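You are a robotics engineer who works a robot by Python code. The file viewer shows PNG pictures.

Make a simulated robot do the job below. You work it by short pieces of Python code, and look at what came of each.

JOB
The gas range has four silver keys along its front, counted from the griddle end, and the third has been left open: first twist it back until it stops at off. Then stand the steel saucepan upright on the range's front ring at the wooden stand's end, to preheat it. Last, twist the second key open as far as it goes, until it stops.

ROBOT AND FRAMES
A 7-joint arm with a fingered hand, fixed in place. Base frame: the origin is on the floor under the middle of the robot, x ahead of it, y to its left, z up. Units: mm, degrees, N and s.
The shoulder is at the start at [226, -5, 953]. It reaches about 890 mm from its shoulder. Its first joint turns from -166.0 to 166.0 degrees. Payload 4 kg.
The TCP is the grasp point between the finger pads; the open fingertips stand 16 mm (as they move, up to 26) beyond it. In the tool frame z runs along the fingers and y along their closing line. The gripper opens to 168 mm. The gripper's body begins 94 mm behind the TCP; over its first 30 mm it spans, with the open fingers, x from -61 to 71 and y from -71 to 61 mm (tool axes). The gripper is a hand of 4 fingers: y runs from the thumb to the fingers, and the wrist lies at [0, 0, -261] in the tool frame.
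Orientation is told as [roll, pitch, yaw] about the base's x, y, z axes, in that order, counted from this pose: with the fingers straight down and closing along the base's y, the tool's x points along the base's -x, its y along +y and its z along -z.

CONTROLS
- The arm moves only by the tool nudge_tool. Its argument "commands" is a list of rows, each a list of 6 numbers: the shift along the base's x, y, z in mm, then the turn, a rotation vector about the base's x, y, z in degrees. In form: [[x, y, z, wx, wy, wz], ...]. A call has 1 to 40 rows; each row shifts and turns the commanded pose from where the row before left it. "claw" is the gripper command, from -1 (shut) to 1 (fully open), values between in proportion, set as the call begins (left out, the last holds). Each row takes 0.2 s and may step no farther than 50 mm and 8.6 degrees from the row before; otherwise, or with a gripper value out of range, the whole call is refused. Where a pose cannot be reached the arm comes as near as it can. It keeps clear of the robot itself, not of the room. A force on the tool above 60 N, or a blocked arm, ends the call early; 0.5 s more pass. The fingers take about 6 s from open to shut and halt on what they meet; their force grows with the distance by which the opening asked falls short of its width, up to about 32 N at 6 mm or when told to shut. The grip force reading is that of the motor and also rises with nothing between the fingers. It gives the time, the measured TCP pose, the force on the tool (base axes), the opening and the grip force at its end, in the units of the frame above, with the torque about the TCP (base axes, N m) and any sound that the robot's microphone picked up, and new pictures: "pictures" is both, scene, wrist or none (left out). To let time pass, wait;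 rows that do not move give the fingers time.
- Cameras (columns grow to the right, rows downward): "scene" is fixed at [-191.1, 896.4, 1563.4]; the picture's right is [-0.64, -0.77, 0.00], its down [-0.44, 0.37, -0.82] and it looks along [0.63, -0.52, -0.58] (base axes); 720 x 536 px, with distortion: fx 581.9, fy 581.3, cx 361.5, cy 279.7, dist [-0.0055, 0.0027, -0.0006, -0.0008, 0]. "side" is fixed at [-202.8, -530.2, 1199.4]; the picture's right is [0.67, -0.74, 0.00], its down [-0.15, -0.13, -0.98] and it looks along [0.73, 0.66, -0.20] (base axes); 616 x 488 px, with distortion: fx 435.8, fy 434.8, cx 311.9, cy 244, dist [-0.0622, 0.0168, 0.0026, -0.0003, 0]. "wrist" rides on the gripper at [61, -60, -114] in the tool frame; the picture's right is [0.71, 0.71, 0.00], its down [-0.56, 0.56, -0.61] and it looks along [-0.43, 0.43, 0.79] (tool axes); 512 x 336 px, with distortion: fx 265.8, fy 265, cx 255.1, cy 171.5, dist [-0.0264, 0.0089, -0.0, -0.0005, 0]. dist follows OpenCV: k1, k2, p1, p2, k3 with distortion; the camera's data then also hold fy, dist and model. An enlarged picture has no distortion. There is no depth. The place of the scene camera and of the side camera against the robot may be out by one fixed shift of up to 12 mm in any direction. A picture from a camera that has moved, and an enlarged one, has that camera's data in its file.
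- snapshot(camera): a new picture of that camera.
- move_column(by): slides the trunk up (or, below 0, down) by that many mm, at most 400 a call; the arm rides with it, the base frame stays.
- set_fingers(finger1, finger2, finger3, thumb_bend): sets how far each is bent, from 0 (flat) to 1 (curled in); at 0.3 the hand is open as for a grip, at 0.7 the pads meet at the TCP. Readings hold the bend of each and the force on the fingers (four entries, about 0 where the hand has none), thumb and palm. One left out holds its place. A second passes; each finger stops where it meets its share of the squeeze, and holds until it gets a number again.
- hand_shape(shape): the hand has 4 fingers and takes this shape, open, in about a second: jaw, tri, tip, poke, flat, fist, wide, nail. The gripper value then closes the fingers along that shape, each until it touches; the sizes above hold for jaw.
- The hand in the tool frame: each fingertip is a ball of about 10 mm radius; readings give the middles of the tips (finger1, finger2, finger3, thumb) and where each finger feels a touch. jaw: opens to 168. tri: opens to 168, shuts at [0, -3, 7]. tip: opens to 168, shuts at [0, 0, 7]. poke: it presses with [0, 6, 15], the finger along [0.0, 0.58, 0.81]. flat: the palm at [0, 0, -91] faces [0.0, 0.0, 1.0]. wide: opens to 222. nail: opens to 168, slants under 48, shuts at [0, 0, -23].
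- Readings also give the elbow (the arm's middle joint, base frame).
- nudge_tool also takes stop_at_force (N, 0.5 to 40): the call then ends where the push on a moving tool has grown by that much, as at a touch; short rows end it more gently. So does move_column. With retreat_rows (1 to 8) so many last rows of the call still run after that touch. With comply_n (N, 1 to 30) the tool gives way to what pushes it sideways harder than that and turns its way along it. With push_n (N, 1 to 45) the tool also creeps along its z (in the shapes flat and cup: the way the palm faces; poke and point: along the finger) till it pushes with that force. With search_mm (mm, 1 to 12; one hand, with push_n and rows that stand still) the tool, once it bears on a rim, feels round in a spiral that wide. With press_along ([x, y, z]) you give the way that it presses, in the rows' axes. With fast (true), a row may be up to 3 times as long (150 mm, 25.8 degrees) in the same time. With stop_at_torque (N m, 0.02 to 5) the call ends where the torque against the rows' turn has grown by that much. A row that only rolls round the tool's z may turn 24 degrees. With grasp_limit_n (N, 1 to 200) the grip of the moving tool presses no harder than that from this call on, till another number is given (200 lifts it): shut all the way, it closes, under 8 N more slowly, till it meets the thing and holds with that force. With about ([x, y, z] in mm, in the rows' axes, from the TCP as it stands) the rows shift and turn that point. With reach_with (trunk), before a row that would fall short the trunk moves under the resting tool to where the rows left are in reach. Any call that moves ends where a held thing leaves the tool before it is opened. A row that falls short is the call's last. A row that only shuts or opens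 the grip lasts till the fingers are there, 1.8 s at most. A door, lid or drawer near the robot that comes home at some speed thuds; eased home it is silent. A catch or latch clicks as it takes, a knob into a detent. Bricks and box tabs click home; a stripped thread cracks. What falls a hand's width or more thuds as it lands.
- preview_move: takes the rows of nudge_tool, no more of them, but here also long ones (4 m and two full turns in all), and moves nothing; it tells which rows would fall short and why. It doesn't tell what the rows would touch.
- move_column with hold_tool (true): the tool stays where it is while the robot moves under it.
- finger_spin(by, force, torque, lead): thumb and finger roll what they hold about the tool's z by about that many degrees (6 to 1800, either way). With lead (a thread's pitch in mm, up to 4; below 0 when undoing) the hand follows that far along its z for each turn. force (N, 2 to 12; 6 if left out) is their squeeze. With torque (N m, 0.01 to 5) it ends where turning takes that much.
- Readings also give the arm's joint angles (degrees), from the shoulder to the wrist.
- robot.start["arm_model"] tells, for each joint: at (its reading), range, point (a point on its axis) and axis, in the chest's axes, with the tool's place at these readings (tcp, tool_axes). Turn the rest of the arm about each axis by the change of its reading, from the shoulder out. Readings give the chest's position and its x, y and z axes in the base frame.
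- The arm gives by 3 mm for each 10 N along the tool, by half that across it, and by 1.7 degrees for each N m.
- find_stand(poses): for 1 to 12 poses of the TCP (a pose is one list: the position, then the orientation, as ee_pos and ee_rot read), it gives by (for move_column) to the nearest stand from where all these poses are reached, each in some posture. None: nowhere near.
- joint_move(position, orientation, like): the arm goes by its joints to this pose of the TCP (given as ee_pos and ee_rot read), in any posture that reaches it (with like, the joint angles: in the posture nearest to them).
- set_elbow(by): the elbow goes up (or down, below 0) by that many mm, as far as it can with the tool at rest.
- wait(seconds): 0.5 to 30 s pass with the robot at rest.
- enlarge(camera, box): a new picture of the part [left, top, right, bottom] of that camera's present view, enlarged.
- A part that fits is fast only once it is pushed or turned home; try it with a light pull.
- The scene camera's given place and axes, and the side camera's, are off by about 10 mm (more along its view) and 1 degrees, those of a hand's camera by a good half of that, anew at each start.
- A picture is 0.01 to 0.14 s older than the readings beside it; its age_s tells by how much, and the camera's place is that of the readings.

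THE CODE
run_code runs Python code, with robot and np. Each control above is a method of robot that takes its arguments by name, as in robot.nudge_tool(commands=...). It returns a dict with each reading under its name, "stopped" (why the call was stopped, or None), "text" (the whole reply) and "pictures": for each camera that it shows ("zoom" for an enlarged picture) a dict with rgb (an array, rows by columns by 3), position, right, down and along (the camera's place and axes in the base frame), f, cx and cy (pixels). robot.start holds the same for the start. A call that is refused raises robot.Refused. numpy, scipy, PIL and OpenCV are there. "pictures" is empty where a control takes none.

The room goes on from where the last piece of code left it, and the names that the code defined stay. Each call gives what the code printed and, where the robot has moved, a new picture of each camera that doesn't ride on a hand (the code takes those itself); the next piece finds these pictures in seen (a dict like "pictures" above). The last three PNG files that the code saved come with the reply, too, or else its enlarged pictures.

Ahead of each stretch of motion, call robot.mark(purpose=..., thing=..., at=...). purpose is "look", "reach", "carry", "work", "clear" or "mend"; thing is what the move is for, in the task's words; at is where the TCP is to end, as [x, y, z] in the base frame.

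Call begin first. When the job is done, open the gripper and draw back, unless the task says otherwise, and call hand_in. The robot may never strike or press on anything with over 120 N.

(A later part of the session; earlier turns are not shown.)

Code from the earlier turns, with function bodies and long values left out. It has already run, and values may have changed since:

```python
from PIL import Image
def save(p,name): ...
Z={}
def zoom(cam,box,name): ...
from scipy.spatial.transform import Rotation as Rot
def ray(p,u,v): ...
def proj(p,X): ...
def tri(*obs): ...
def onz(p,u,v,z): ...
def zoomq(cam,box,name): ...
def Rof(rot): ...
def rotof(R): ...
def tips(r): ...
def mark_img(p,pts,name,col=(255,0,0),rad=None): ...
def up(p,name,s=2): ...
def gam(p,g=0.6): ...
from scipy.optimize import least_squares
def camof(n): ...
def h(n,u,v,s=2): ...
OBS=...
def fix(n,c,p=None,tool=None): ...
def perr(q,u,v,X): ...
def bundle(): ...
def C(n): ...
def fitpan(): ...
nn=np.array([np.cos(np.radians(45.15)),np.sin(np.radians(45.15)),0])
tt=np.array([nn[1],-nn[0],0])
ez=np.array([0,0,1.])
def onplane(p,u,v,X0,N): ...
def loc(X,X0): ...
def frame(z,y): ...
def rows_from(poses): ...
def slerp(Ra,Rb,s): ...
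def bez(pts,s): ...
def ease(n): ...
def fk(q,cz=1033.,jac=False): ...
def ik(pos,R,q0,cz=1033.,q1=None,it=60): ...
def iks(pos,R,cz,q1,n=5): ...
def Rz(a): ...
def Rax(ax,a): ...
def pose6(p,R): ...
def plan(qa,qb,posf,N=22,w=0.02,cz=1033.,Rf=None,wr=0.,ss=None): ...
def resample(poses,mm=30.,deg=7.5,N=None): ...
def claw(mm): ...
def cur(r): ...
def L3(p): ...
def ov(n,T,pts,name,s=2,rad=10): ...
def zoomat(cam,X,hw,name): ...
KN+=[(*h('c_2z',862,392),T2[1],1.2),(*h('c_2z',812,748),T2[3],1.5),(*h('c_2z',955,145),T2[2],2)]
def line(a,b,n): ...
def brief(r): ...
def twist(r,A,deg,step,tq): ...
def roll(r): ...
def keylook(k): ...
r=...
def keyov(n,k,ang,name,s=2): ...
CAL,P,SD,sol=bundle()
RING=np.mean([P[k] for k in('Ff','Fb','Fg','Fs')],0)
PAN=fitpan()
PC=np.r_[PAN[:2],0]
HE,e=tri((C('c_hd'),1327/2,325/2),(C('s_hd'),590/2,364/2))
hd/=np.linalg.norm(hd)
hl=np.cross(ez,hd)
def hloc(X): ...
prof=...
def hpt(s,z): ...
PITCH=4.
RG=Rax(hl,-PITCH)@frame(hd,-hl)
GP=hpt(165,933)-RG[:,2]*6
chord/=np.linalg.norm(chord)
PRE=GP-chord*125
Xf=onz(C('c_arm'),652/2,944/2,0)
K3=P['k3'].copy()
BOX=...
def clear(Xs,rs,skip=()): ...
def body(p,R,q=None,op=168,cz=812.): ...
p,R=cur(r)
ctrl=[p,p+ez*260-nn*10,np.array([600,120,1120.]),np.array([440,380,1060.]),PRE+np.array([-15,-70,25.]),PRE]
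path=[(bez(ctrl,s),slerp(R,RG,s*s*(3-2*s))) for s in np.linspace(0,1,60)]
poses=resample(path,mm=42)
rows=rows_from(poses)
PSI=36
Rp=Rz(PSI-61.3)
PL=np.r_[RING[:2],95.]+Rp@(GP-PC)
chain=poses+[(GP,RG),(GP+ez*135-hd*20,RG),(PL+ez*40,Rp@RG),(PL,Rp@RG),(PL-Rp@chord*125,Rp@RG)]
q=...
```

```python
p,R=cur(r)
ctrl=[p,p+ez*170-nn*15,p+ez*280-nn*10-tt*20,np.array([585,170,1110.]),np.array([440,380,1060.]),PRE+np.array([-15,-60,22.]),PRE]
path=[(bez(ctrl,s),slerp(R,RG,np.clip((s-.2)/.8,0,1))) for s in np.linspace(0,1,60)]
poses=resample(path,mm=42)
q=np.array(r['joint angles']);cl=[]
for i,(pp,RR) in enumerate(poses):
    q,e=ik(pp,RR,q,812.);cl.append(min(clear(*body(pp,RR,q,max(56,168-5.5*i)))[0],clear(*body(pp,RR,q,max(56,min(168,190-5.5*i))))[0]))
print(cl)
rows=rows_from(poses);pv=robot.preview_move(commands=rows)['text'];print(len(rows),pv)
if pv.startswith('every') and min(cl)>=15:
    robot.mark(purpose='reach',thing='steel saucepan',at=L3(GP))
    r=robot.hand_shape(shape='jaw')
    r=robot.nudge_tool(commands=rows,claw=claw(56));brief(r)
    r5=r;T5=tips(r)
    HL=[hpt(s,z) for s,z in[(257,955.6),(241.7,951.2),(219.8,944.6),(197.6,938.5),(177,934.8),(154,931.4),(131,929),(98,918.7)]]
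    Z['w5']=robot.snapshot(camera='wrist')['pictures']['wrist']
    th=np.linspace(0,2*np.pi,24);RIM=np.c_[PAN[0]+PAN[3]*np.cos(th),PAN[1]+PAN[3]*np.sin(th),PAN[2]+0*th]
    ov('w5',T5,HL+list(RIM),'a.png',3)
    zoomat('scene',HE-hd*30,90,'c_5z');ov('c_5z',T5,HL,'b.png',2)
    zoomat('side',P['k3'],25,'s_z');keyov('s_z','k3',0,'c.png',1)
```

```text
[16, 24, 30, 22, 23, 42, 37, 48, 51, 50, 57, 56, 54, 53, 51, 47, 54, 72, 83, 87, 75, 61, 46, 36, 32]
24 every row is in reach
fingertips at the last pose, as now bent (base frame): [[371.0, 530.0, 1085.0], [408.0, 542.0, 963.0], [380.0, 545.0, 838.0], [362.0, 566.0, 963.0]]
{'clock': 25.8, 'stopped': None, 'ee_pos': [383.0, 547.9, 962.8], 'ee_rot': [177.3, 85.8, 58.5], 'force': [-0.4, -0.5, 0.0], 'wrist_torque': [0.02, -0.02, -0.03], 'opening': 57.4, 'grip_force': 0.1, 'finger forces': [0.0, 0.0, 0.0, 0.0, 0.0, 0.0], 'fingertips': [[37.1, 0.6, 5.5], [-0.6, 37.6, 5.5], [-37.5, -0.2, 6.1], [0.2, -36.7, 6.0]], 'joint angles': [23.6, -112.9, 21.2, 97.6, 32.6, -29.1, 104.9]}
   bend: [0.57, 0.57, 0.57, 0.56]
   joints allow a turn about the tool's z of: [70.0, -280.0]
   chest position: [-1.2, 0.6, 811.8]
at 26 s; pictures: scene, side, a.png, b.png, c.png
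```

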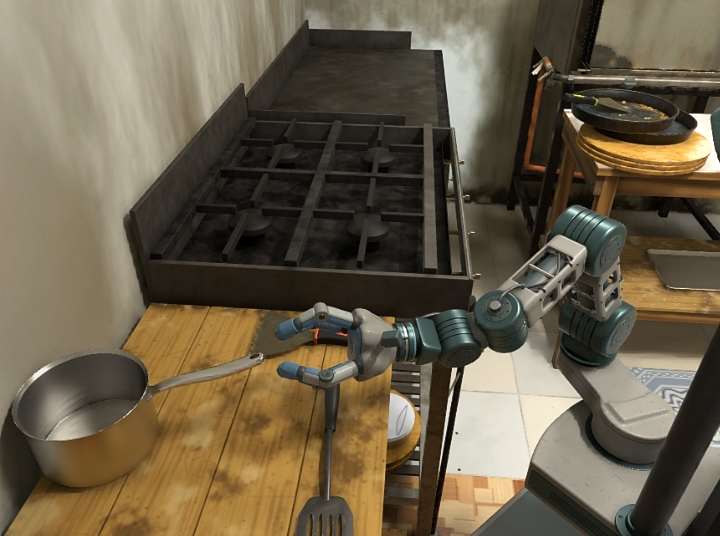

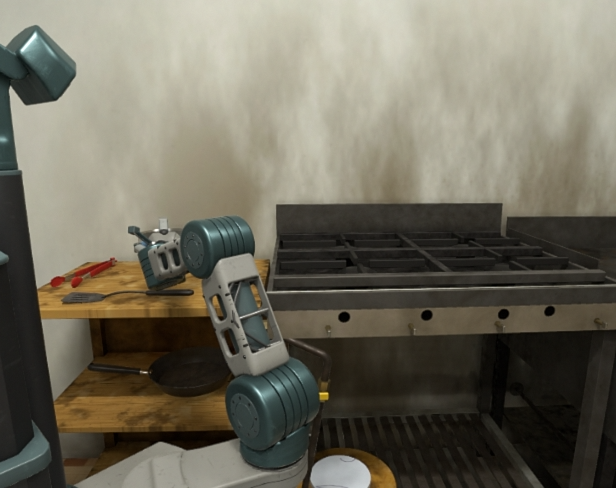

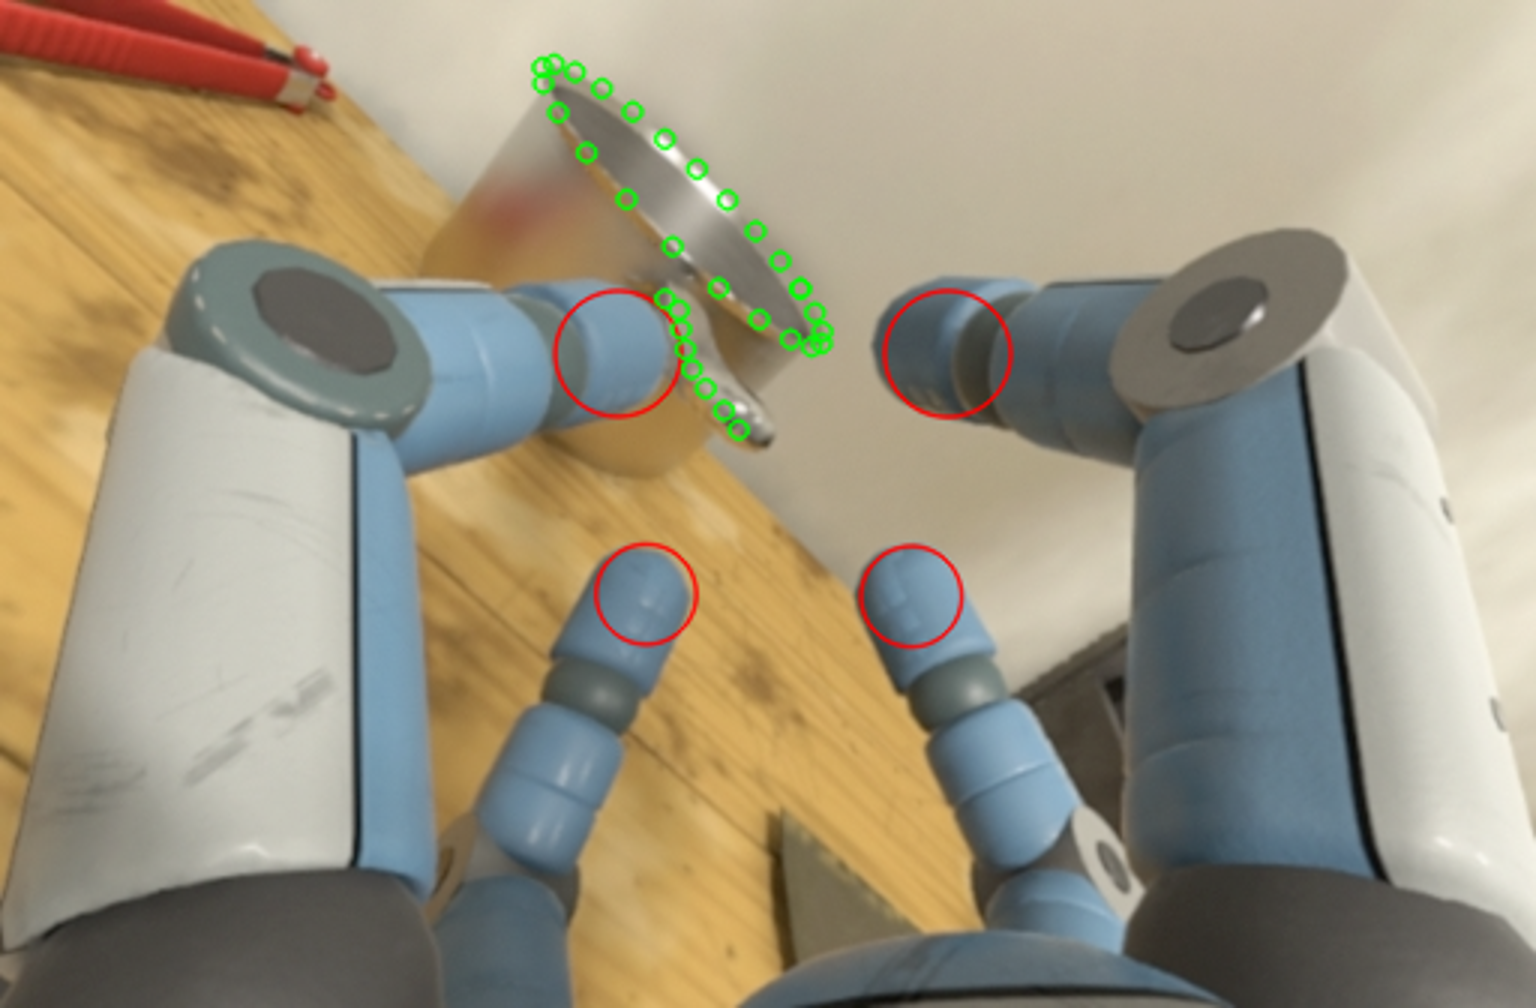

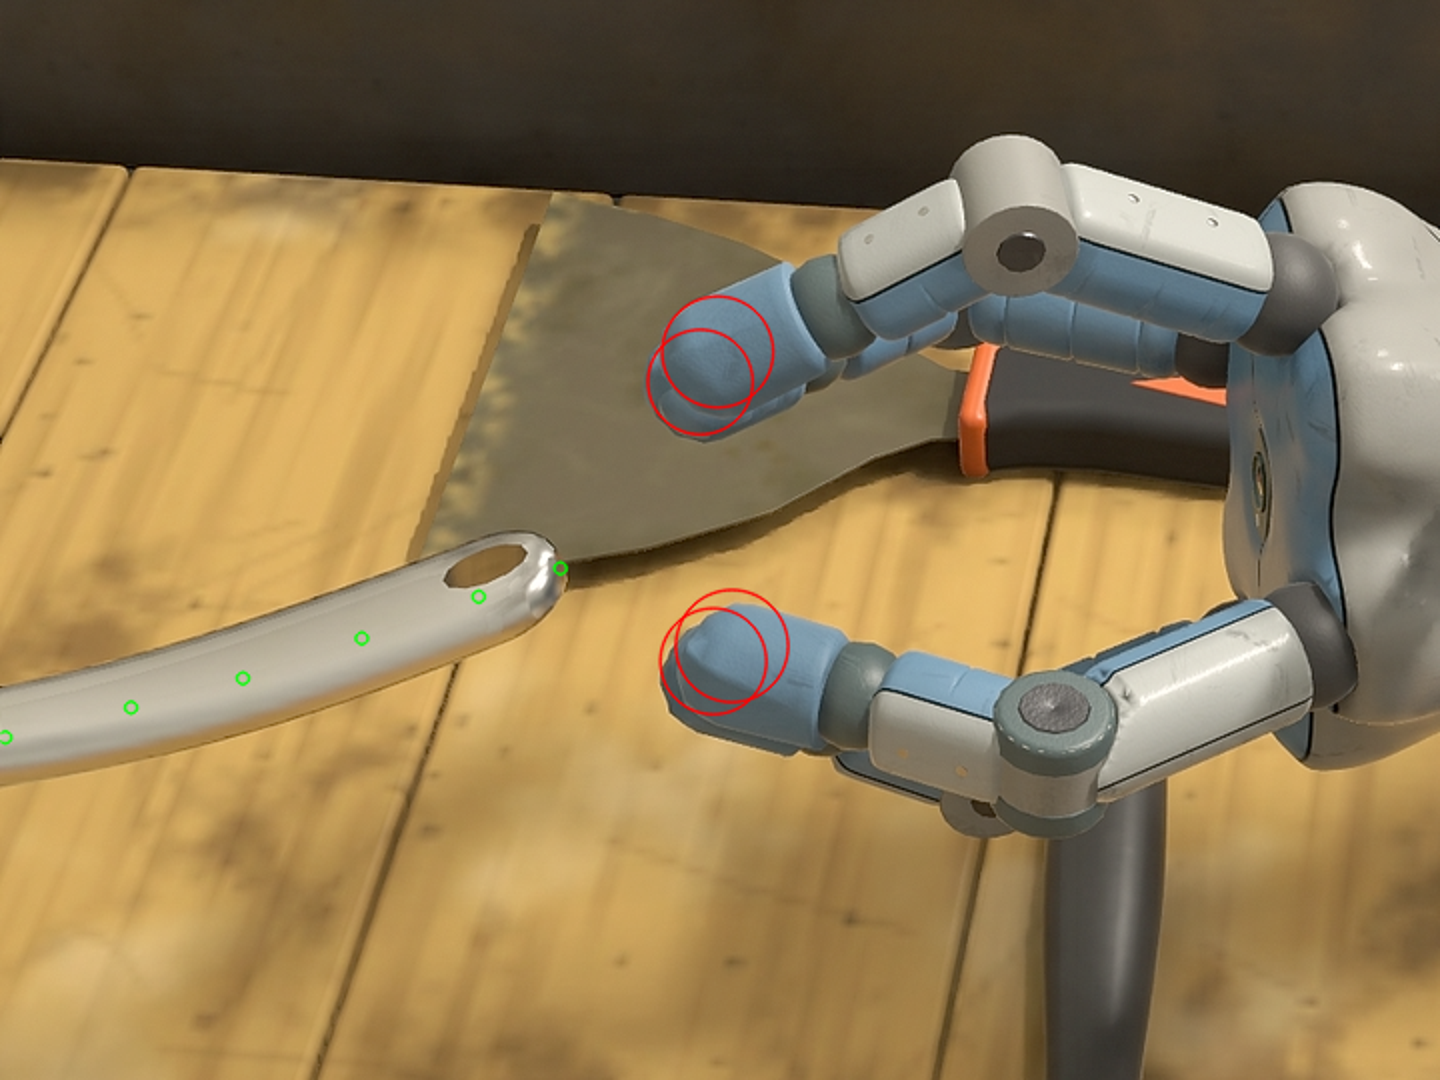

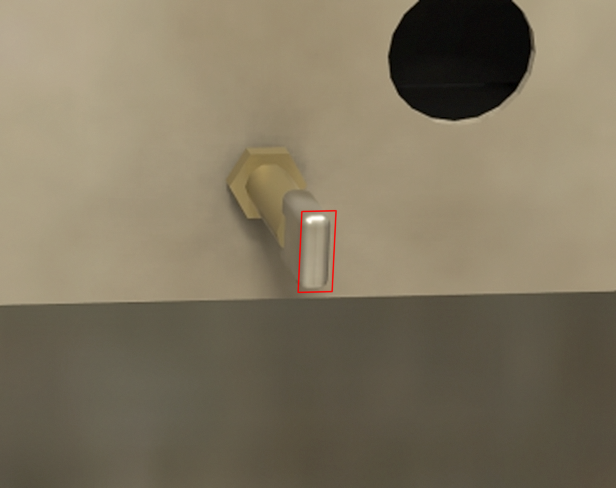

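```python
zoomat('wrist',hpt(215,945),50,'w_5z');ov('w_5z',T5,HL,'a.png',2)
```

```text
at 26 s; pictures: a.png
```

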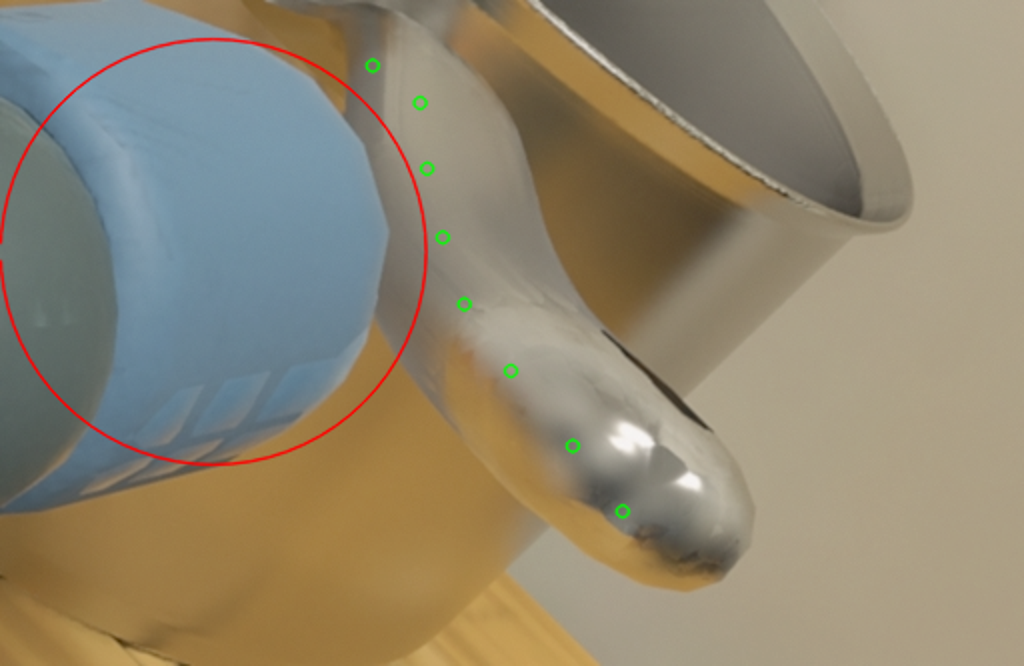

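```python
OBS['he']=[h('c_hd',1327,325),h('s_hd',590,364),h('w_5z',650,480)]
OBS['hh']=[h('c_hd',1228,320),h('w_5z',657,378)]
KN+=[(*h('c_5z',718,349),T5[0],1.2),(*h('c_5z',703,388),T5[1],1.5),(*h('c_5z',735,660),T5[3],1.5),(*h('c_5z',714,678),T5[2],1.5),
     (*h('w5',640,598,3),T5[2],1),(*h('w5',908,598,3),T5[1],1),(*h('w5',607,345,3),T5[3],1),(*h('w5',936,343,3),T5[0],1)]
CAL,P,SD,sol=bundle()
for k in ['k2','k3','he','hh','Ff']: print(k,P[k],SD[k],[np.round(perr(fix(n,CAL),u,v,P[k]),1).tolist() for n,u,v in OBS[k]])
print('old frame',hloc(P['he']),hloc(P['hh']))
PAN=fitpan();PC=np.r_[PAN[:2],0];HE=P['he']
hd=np.r_[PAN[:2]-HE[:2],0];hd/=np.linalg.norm(hd);hl=np.cross(ez,hd);print(np.degrees(np.arctan2(hd[1],hd[0])))
PR=np.array([hloc(onplane(C('c_hd'),*((np.array(a)+b)/4),PC,hl)) for a,b in prof]+[hloc(HE)]);print(PR,hloc(P['hh']))
RING=np.mean([P[k] for k in('Ff','Fb','Fg','Fs')],0);print('ring',RING)
print('bottom',hloc(onplane(C('s_hd'),630/2,950/2,PC-hd*80,hd)))
HL=[hpt(s,z) for s,_,z in PR];ov('w_5z',T5,HL,'a.png',2)
p,R=cur(r)
for nm,uv,y in [('f1 knuckle',(1021,251),-13),('f1 base',(1285,292),0)]:
    print(nm,(onplane(C('c_5z'),uv[0]/2,uv[1]/2,p+R[:,1]*y,R[:,1])-p)@R)
```

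```text
cost 53.56719471672674 119
[[2.15, 7.96, 31.93, 0.23, 0.53, -0.1], [1.88, 6.83, 4.04, -0.25, -0.51, 0.17], [0.32, -0.09, 5.71, 0.5, -0.51, 0.46]]
k2 [ 711.2 -249.5  825.8] [0.9 0.8 0.4] [[-0.0, 0.2], [-0.0, -0.1]]
k3 [ 573.7 -112.2  825.9] [0.5 0.4 0.3] [[-0.2, -0.2], [-0.0, 0.1], [-0.0, 0.1], [0.1, 0.1]]
he [398.4 579.5 957.4] [1.  0.8 0.8] [[0.2, 0.5], [0.3, 0.4], [0.6, -0.6]]
hh [405.3 591.1 959.4] [1.1 0.8 0.9] [[-0.0, -0.2], [-0.2, 0.0]]
Ff [671.4 105.6 918.6] [0.9 0.7 0.7] [[0.1, 0.4], [-0.2, 0.2], [-0.1, -0.1]]
old frame [256.8  -0.3 957.4] [243.3  -0.7 959.4]
[523.  803.5 935.4  89.4] [0.2 0.5 0.8 0.9 0.3 0.1 0.7 0.4 1.7 1.9 1.1 1.8 0.7 1.7 0.3 0.8 0.2 0.3 0.9 0.6 1.4 0.4 0.4 0.2 0.8]
60.92286265791941
[[ 97.8   0.  920.2]
 [116.9   0.  927.2]
 [131.1   0.  930.4]
 [153.6  -0.  932.9]
 [176.7   0.  936.4]
 [197.1  -0.  940.1]
 [219.2  -0.  946.2]
 [241.   -0.  952.8]
 [256.3  -0.  957.4]] [242.8  -0.4 959.4]
ring [692.8 127.6 918.6]
bottom [ 80.    2.6 824.2]
f1 knuckle [ 68.2 -13.  -45.9]
f1 base [ 44.6   0.  -97.3]
at 26 s; pictures: a.png
```

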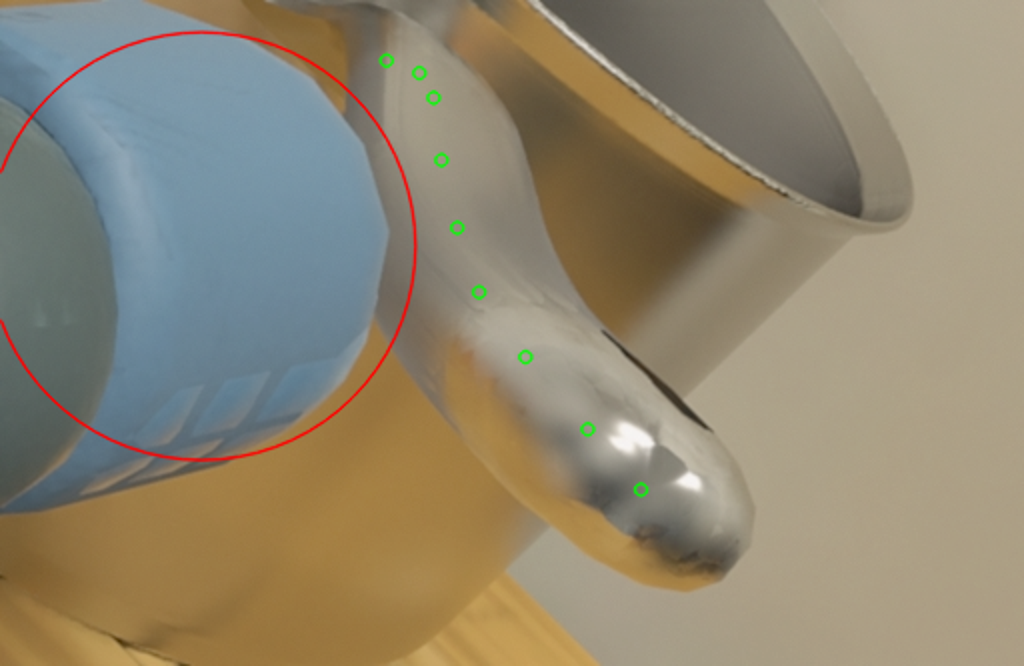

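```python
PITCH=6.
RG=Rax(hl,-PITCH)@frame(hd,-hl)
GP=hpt(164,934.6)-RG[:,2]*6
chord=(hpt(164,934.6)-HE);chord/=np.linalg.norm(chord)
print((HE-GP)@RG)
q,e=ik(GP,RG,r['joint angles'],812.);Xs,rs=body(GP,RG,q,56);print([clear([X],[a]) for X,a in zip(Xs,rs)])
rows=rows_from(line(cur(r),(GP,RG),9));pv=robot.preview_move(commands=rows)['text'];print(pv)
if pv.startswith('every'):
    robot.mark(purpose='reach',thing='steel saucepan',at=L3(GP))
    r=robot.nudge_tool(commands=rows,claw=claw(42));brief(r)
    p,R=cur(r);print('off',(GP-p)@R)
    Z['w6']=robot.snapshot(camera='wrist')['pictures']['wrist'];ov('w6',tips(r),HL,'a.png',2)
    if np.abs((GP-p)@R).max()<2.2 and np.linalg.norm(r['force'])<2.5:
        r=robot.nudge_tool(commands=[[0]*6],claw=-1);brief(r)
    zoomat('scene',hpt(190,940),100,'c_6z');ov('c_6z',tips(r),HL,'b.png',2)
```

```text
[ 32.4   0.  -83.4]
[(119, 'tools', 0), (54, 'tools', 0), (89, 'tools', 0), (81, 'tools', 0), (130, 'tools', 0), (2, 'tools', 0), (67, 'tools', 0), (66, 'tools', 0), (16, 'tools', 0), (118, 'tools', 0), (27, 'tools', 0), (13, 'tools', 0), (50, 'tools', 0), (86, 'valve', 0), (88, 'range', 0), (97, 'range', 0), (126, 'grate', 0)]
every row is in reach
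fingertips at the last pose, as now bent (base frame): [[440.0, 657.0, 971.0], [475.0, 642.0, 934.0], [444.0, 664.0, 897.0], [409.0, 679.0, 934.0]]
{'clock': 28.1, 'stopped': None, 'ee_pos': [439.0, 655.6, 933.2], 'ee_rot': [178.7, 84.5, 59.6], 'force': [0.2, -0.5, 0.4], 'wrist_torque': [0.05, 0.03, 0.0], 'opening': 42.0, 'grip_force': 0.1, 'finger forces': [0.0, 0.0, 0.0, 0.1, 0.0, 0.0], 'fingertips': [[30.1, 0.2, 6.8], [0.1, 30.0, 6.9], [-29.8, 0.4, 6.1], [0.7, -31.7, 6.7]], 'joint angles': [8.1, -91.0, 38.4, 77.0, 25.1, -28.8, 100.4]}
   bend: [0.6, 0.6, 0.6, 0.6]
   joints allow a turn about the tool's z of: [70.0, -270.0]
   chest position: [-1.1, 0.7, 811.8]
off [0.8 1.5 0.2]
{'clock': 30.4, 'stopped': None, 'ee_pos': [438.6, 654.9, 933.1], 'ee_rot': [178.9, 84.7, 59.7], 'force': [0.8, 1.2, -0.3], 'wrist_torque': [-0.06, 0.03, -0.08], 'opening': 17.8, 'grip_force': 22.4, 'finger forces': [19.6, 21.1, 19.1, 0.1, 18.9, 0.1], 'fingertips': [[15.2, 0.1, 6.2], [0.1, 19.5, 6.4], [-11.9, 0.0, 5.9], [0.0, -15.8, 5.1]], 'joint angles': [8.1, -91.0, 38.4, 76.9, 25.2, -28.7, 100.4]}
   mean force: [0.43, 0.23, -0.08]
   bend: [0.68, 0.66, 0.69, 0.65]
   touch: [[8.8, 1.0, 5.3], [0.2, 12.5, 5.5], [-6.8, 1.2, 6.5], [-0.2, -9.6, 5.4]]
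   joints allow a turn about the tool's z of: [70.0, -270.0]
   chest position: [-1.0, 0.9, 811.8]
at 30 s; pictures: scene, side, a.png, b.png
```

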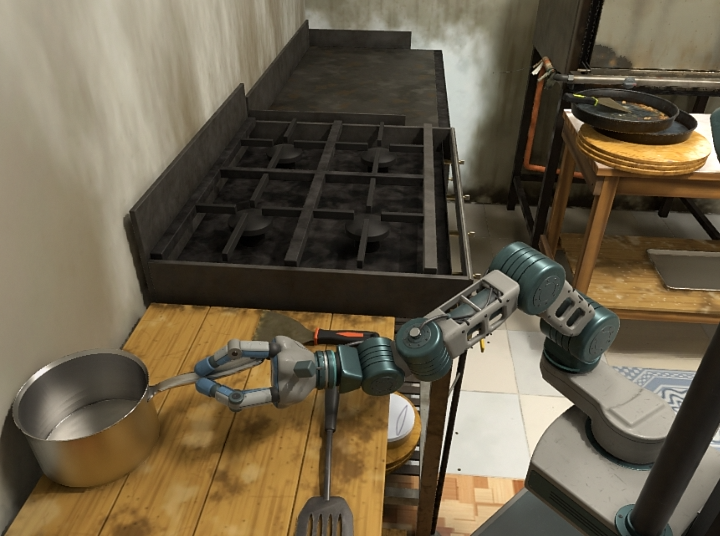

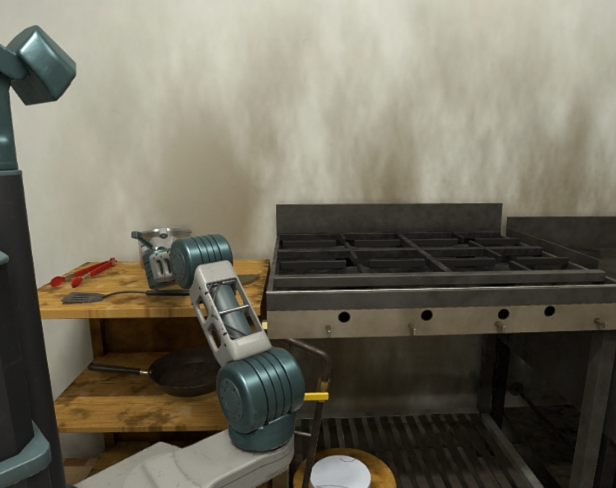

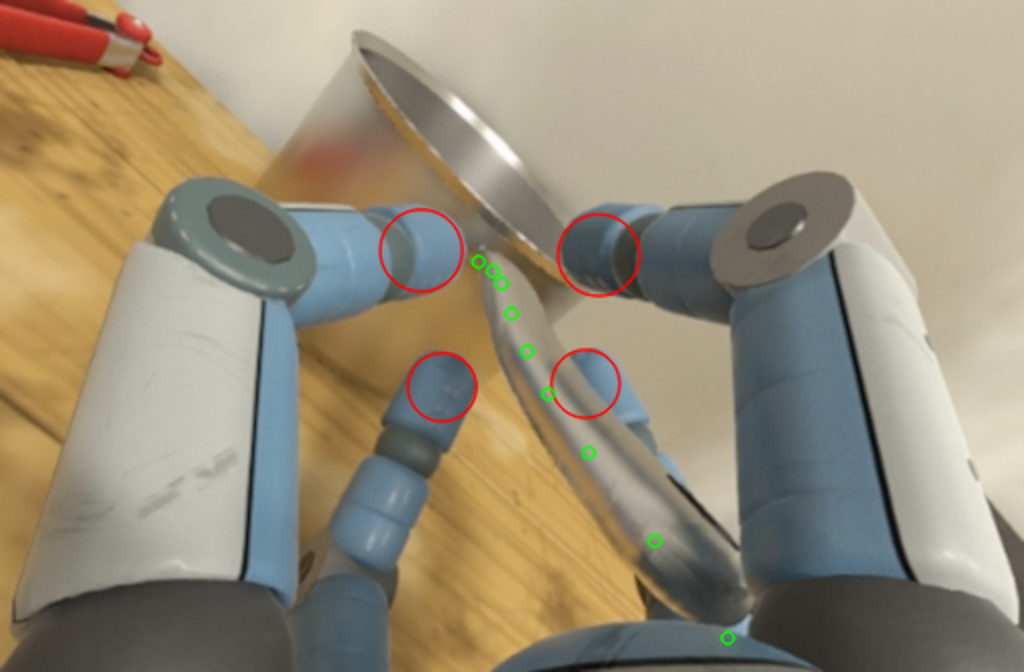

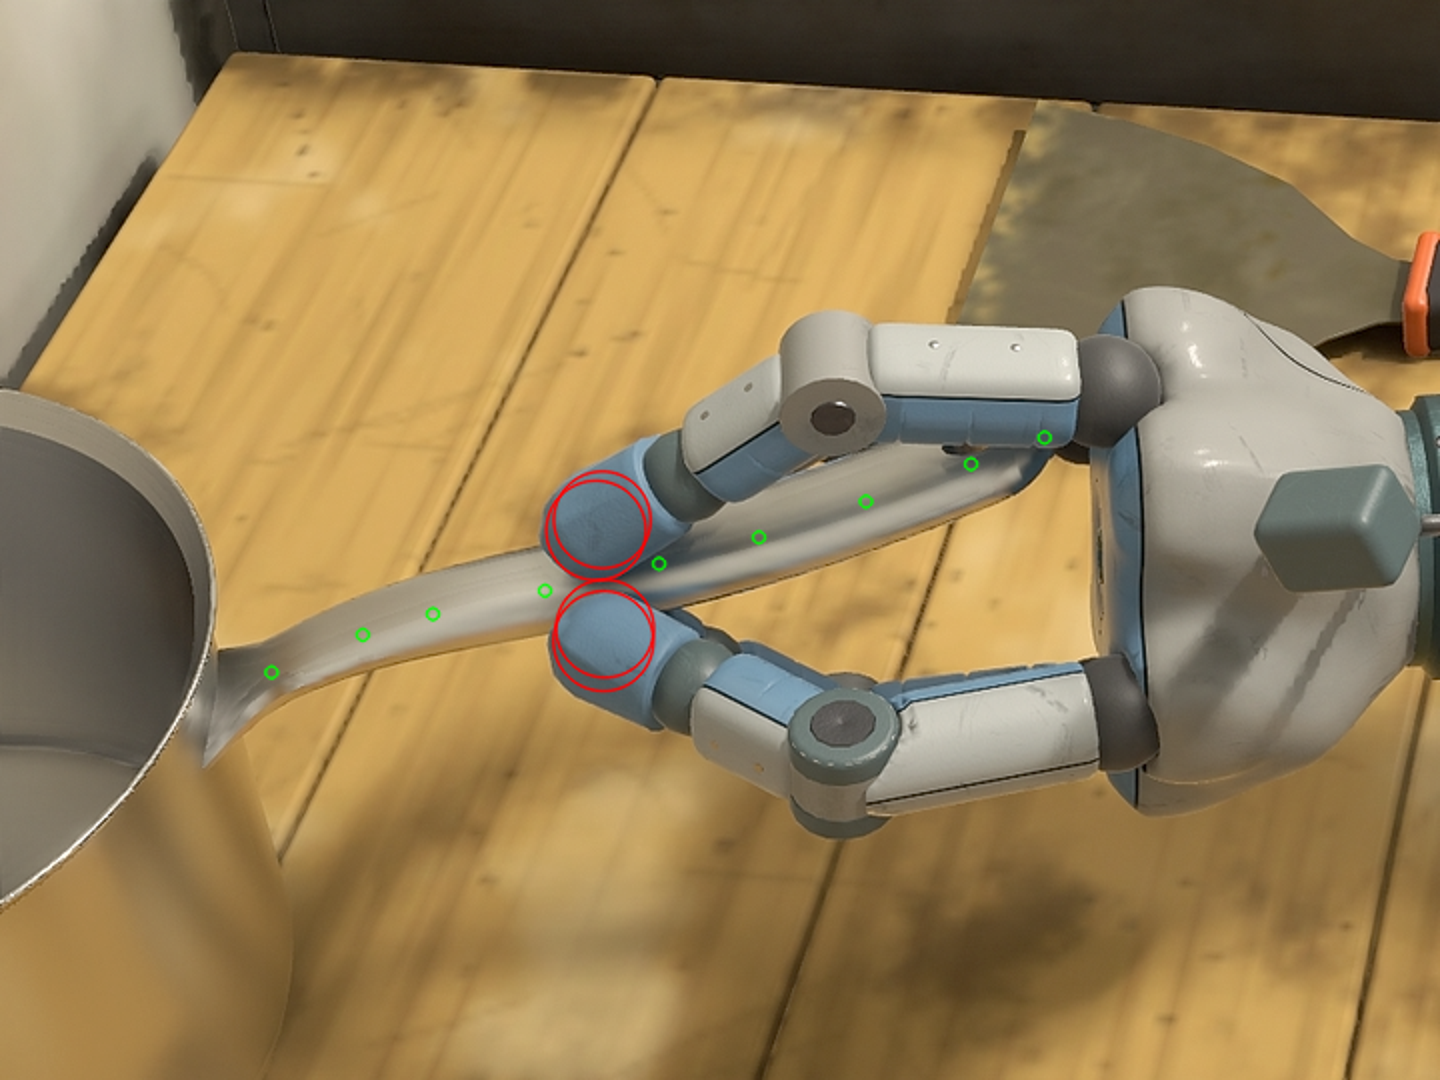

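```python
rg=r;Z['w7']=robot.snapshot(camera='wrist')['pictures']['wrist']
PSI=36;HEAD=np.degrees(np.arctan2(hd[1],hd[0]))
Rp=Rz(PSI-HEAD);PL=np.r_[RING[:2],RING[2]-824.2]+Rp@(GP-PC)
robot.mark(purpose='carry',thing='steel saucepan',at=L3(PL))
p,R=cur(r)
rows=rows_from(line((p,R),(p+ez*36-hd*4,Rax(hl,-3)@R),7))
r=robot.nudge_tool(commands=rows);brief(r)
def rimnow(r):
    p,R=cur(r);pg,Rg=cur(rg)
    th=np.linspace(0,2*np.pi,24);RIM=np.c_[PAN[0]+PAN[3]*np.cos(th),PAN[1]+PAN[3]*np.sin(th),PAN[2]+0*th]
    return (np.vstack([RIM,HL])-pg)@Rg@R.T+p
Z['w8']=robot.snapshot(camera='wrist')['pictures']['wrist']
Image.fromarray(np.vstack([Z['w7']['rgb'],Z['w8']['rgb']])).resize((1024,1344),Image.BICUBIC).save('a.png')
zoomat('scene',hpt(100,940),160,'c_8z');ov('c_8z',tips(r),rimnow(r),'b.png',2)
```

```text
{'clock': 32.9, 'stopped': None, 'ee_pos': [437.1, 651.9, 969.8], 'ee_rot': [179.5, 81.6, 60.2], 'force': [0.1, 0.6, -5.5], 'wrist_torque': [-0.74, 0.44, 0.0], 'opening': 18.4, 'grip_force': 31.5, 'finger forces': [34.6, 31.2, 33.3, 0.0, 29.1, 0.0], 'fingertips': [[14.2, 0.2, 6.1], [0.4, 17.7, 5.4], [-12.5, -0.3, 5.3], [0.4, -16.1, 4.1]], 'joint angles': [7.6, -90.9, 36.1, 75.9, 25.6, -28.5, 99.3]}
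   bend: [0.68, 0.66, 0.7, 0.65]
   touch: [[9.0, 1.3, 5.0], [-0.1, 12.9, 5.2], [-5.7, 1.5, 6.3], [0.3, -10.7, 3.8]]
   joints allow a turn about the tool's z of: [70.0, -270.0]
   chest position: [0.5, 0.7, 812.5]
at 33 s; pictures: scene, side, a.png, b.png
```

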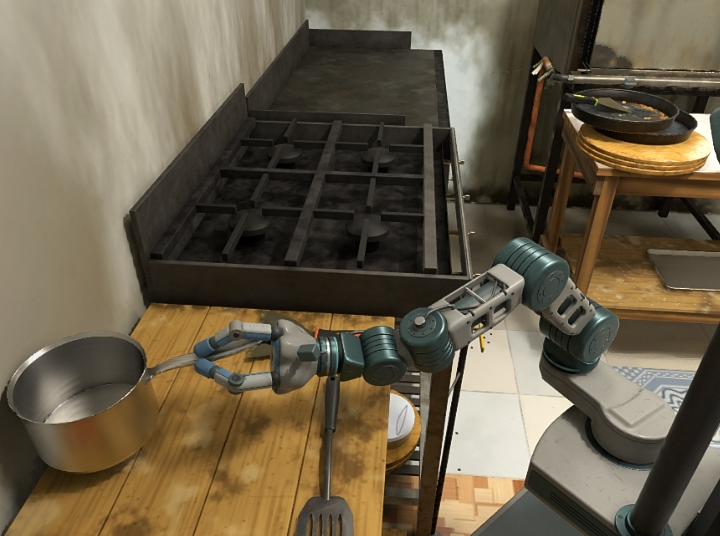

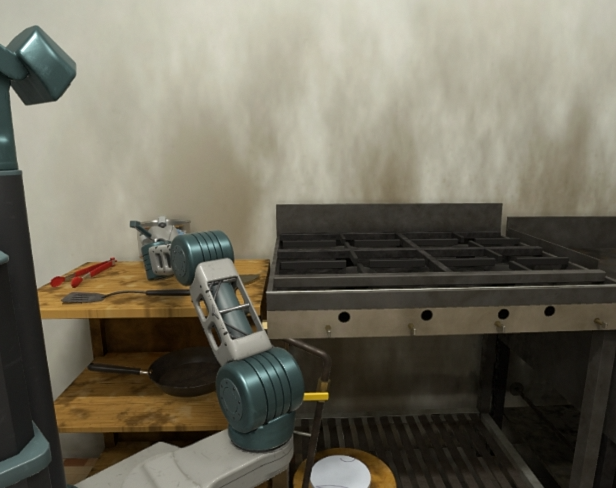

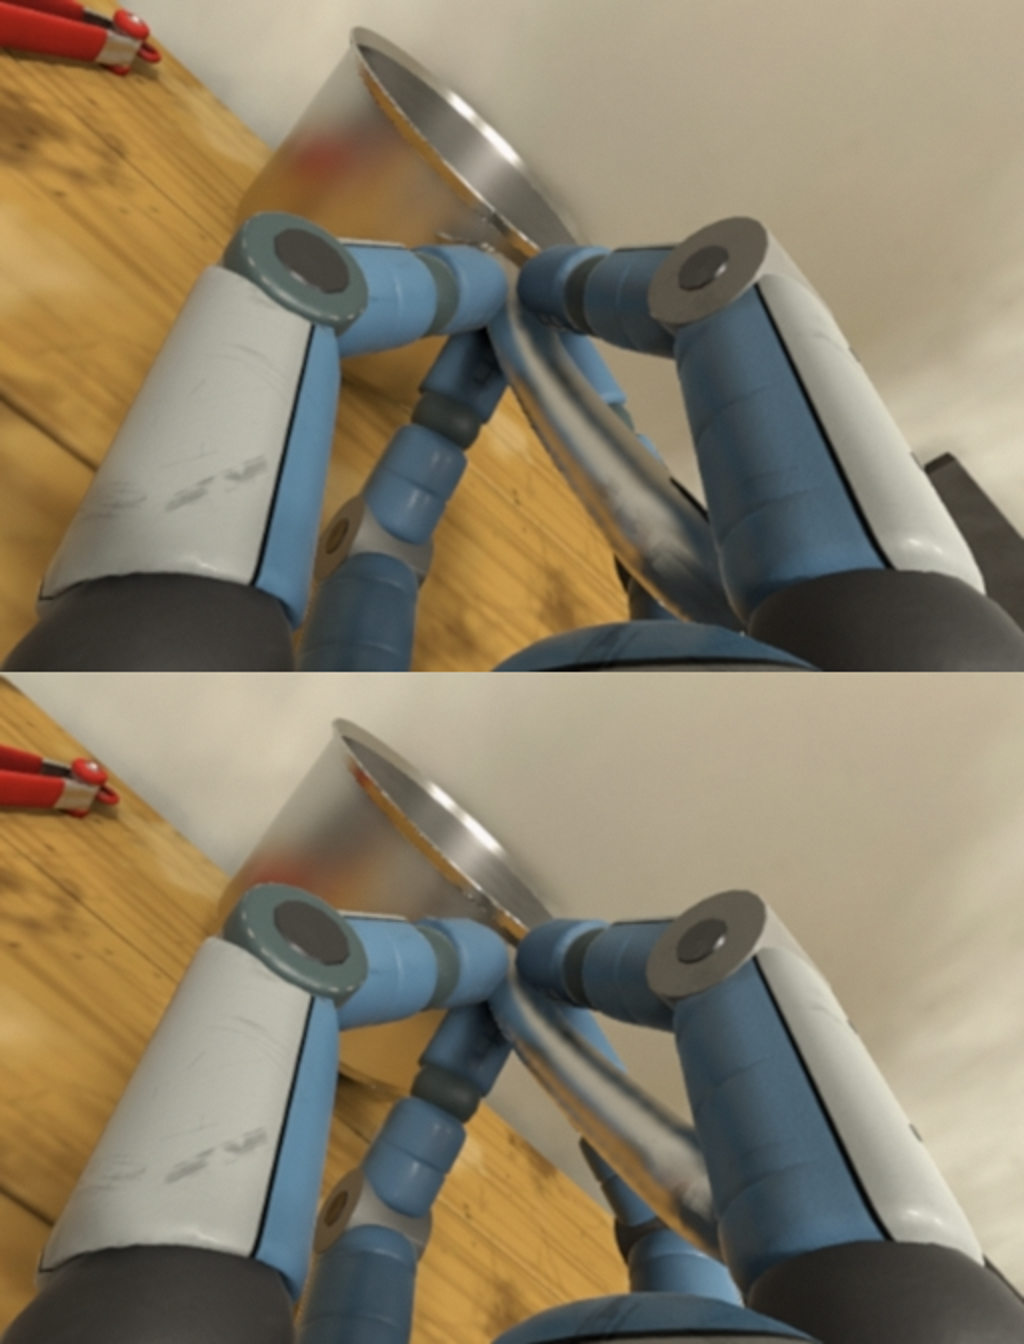

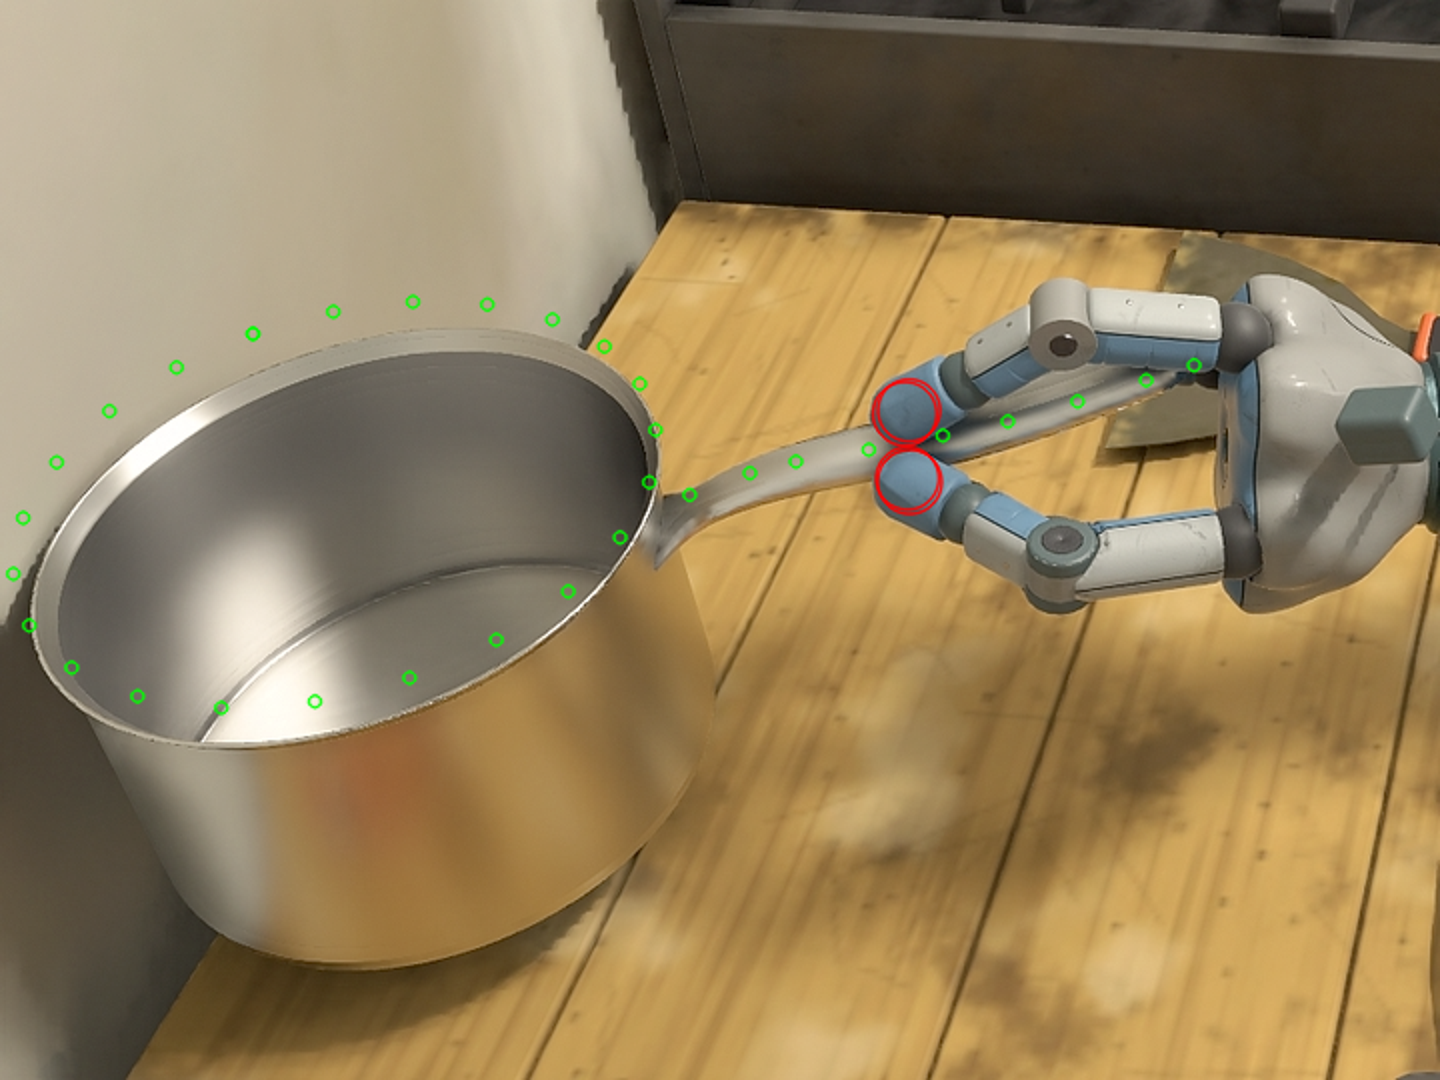

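```python
PIV=hpt(164,934.6)
th=np.linspace(0,2*np.pi,1200);RIM0=np.c_[PAN[0]+PAN[3]*np.cos(th),PAN[1]+PAN[3]*np.sin(th),PAN[2]+0*th]
def fitheld(r,obs_):
    p,R=cur(r);pg,Rg=cur(rg);piv=(PIV-pg)@Rg@R.T+p;D=R@Rg.T
    def tf(x):
        Rr=D@Rot.from_rotvec(np.radians(x[0]*hl+x[1]*ez+x[2]*hd)).as_matrix();return Rr,piv+x[3:]
    def res(x):
        Rr,t=tf(x);Cc=(RIM0-PIV)@Rr.T+t;o=[]
        for n,pts in obs_:
            uv=proj(C(n),Cc)
            for q in pts:
                i=np.argmin(np.linalg.norm(uv[:-1]-q,axis=1));d=uv[i+1]-uv[i];d/=np.linalg.norm(d);e=q-uv[i];o.append(e[0]*d[1]-e[1]*d[0])
        return np.r_[o,x[3:]/1.,x[1:3]/3]
    s=least_squares(res,np.array([4.,0,0,0,0,0]));print('slip',s.x,'rms',np.sqrt(np.mean(s.fun**2)))
    Rr,t=tf(s.x);bot=(np.r_[PAN[:2],824.2]-PIV)@Rr.T+t
    print('bottom centre',bot,'up',np.round(Rr[:,2],3).tolist());return bot,Rr
pts=np.array([(31,615),(55,525),(140,435),(260,365),(380,331),(480,328),(580,349),(645,410),(660,480),(620,565),(520,652),(400,715),(260,747),(150,740),(70,697)])/2
ptw=np.array([(332,724-672),(341,719-672),(400,755-672),(480,830-672),(545,907-672),(370,785-672),(440,862-672),(500,918-672)])/2
bot,Rr=fitheld(r,[('c_8z',pts),('w8',ptw)])
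p,R=cur(r);BT=(bot-p)@R;UT=Rr[:,2]@R;print(BT,UT)
def level(R):
    u=R@UT;a=np.cross(u,ez);return Rot.from_rotvec(a/np.linalg.norm(a)*np.arcsin(np.linalg.norm(a))).as_matrix()@R
RL=level(R);RE=Rz(PSI-HEAD)@RL
end=RING+ez*22
ctrl=[bot,bot+ez*110-hd*25,np.array([530,690,990.]),np.array([640,480,975.]),np.array([700,230,975.]),end+ez*25,end]
path=[]
for s in np.linspace(0,1,80):
    f=np.clip((s-.15)/.75,0,1);f=f*f*(3-2*f)
    RR=Rz((PSI-HEAD)*f)@slerp(R,RL,min(1,s*6));path.append((bez(ctrl,s)-RR@BT,RR))
poses=resample(path,mm=28)
q=np.array(r['joint angles']);a=np.linspace(0,2*np.pi,24)
for pp,RR in poses:
    q,e=ik(pp,RR,q,812.);b=pp+RR@BT;print(b,np.round(q),round(e,1),clear(*body(pp,RR,q,20)),clear(b+90*np.c_[np.cos(a),np.sin(a),0*a],0*a))
rows=rows_from(poses);print(len(rows),robot.preview_move(commands=rows+[[0,0,-22,0,0,0],list(-Rp@chord*125)+[0,0,0]])['text'])
```

```text
slip [ 3.5  0.3 -0.9  0.3  0.3 -2.9] rms 1.6032522690547515
bottom centre [522.5 799.3 857.1] up [-0.011, 0.014, 1.0]
[-136.4    2.2  152.1] [ 1.  -0.   0.2]
[522.5 799.3 857.1] [  8. -91.  36.  76.  25. -28.  99.] 0.0 (38, 'tools', 11) (15, 'wall', 3)
[521.6 797.3 866.2] [  8. -91.  35.  76.  25. -27.  99.] 0.0 (47, 'tools', 11) (17, 'wall', 3)
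[520.3 791.5 883.8] [  8. -91.  33.  76.  25. -26.  98.] 0.0 (64, 'tools', 11) (22, 'wall', 3)
[520.6 777.9 907.8] [  9. -92.  29.  77.  24. -23.  97.] 0.0 (87, 'valve', 13) (32, 'wall', 3)
[524.  758.7 927.1] [ 12. -93.  26.  78.  22. -22.  96.] 0.0 (91, 'valve', 13) (43, 'wall', 3)
[530.  735.4 941.2] [ 15. -95.  22.  81.  21. -21.  96.] 0.0 (98, 'valve', 13) (55, 'wall', 3)
[537.8 709.6 951.4] [ 18. -96.  19.  83.  20. -21.  95.] 0.0 (105, 'valve', 13) (68, 'wall', 3)
[546.8 682.4 958.7] [ 21. -98.  16.  86.  19. -20.  95.] 0.0 (112, 'valve', 13) (81, 'wall', 3)
[556.3 654.5 963.9] [  24. -100.   13.   89.   19.  -20.   95.] 0.0 (120, 'valve', 13) (94, 'wall', 3)
[566.1 626.1 967.6] [  27. -101.   10.   92.   18.  -21.   95.] 0.0 (118, 'grate', 11) (107, 'wall', 3)
[576.1 597.3 970.3] [  30. -102.    7.   96.   18.  -21.   95.] 0.0 (109, 'grate', 11) (98, 'grate', 20)
[586.  568.3 972.1] [  33. -103.    4.   98.   17.  -21.   95.] 0.0 (101, 'grate', 11) (77, 'grate', 20)
[595.9 539.1 973.4] [  36. -104.    2.  101.   16.  -21.   94.] 0.0 (97, 'grate', 11) (61, 'grate', 20)
[605.7 509.7 974.1] [  39. -104.   -1.  104.   15.  -22.   94.] 0.0 (96, 'grate', 11) (55, 'grate', 19)
[615.3 480.1 974.5] [  42. -104.   -3.  107.   13.  -22.   94.] 0.0 (94, 'grate', 8) (55, 'grate', 0)
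[624.6 450.3 974.5] [  45. -104.   -6.  109.   11.  -22.   93.] 0.0 (89, 'grate', 5) (55, 'grate', 0)
[633.7 420.4 974.2] [  48. -103.   -8.  111.    9.  -22.   93.] 0.0 (86, 'grate', 5) (55, 'grate', 0)
[642.4 390.4 973.7] [  51. -102.  -10.  113.    6.  -22.   92.] 0.0 (85, 'grate', 5) (55, 'grate', 23)
[650.8 360.2 972.9] [  53. -101.  -12.  115.    3.  -22.   92.] 0.0 (85, 'grate', 5) (54, 'grate', 23)
[658.8 329.9 971.9] [ 56. -99. -13. 117.  -1. -22.  91.] 0.0 (84, 'grate', 5) (53, 'grate', 23)
[666.3 299.5 970.6] [ 59. -96. -14. 118.  -5. -22.  90.] 0.0 (82, 'grate', 5) (52, 'grate', 23)
[673.2 269.  969. ] [ 62. -93. -15. 119. -10. -23.  88.] 0.0 (81, 'grate', 5) (50, 'grate', 23)
[679.4 238.5 967. ] [ 66. -90. -16. 120. -15. -23.  87.] 0.0 (79, 'grate', 5) (48, 'grate', 23)
[684.9 208.2 964.4] [ 69. -87. -16. 121. -21. -23.  86.] 0.0 (76, 'grate', 5) (45, 'grate', 0)
[689.2 178.2 960.8] [ 72. -84. -15. 121. -27. -23.  84.] 0.0 (73, 'grate', 5) (42, 'grate', 23)
[692.2 149.4 955.2] [ 76. -80. -13. 121. -34. -24.  81.] 0.0 (70, 'grate', 5) (36, 'grate', 0)
[692.9 132.4 948.1] [ 78. -78. -11. 121. -40. -24.  78.] 0.0 (68, 'grate', 5) (29, 'grate', 0)
[692.8 127.6 940.6] [ 79. -77. -10. 122. -42. -25.  77.] 0.0 (63, 'grate', 5) (22, 'grate', 23)
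27 every row is in reach
fingertips at the last pose, as now bent (base frame): [[458.0, -41.0, 1075.0], [470.0, -54.0, 1061.0], [461.0, -39.0, 1049.0], [449.0, -28.0, 1061.0]]
at 33 s; pictures: scene, side
```

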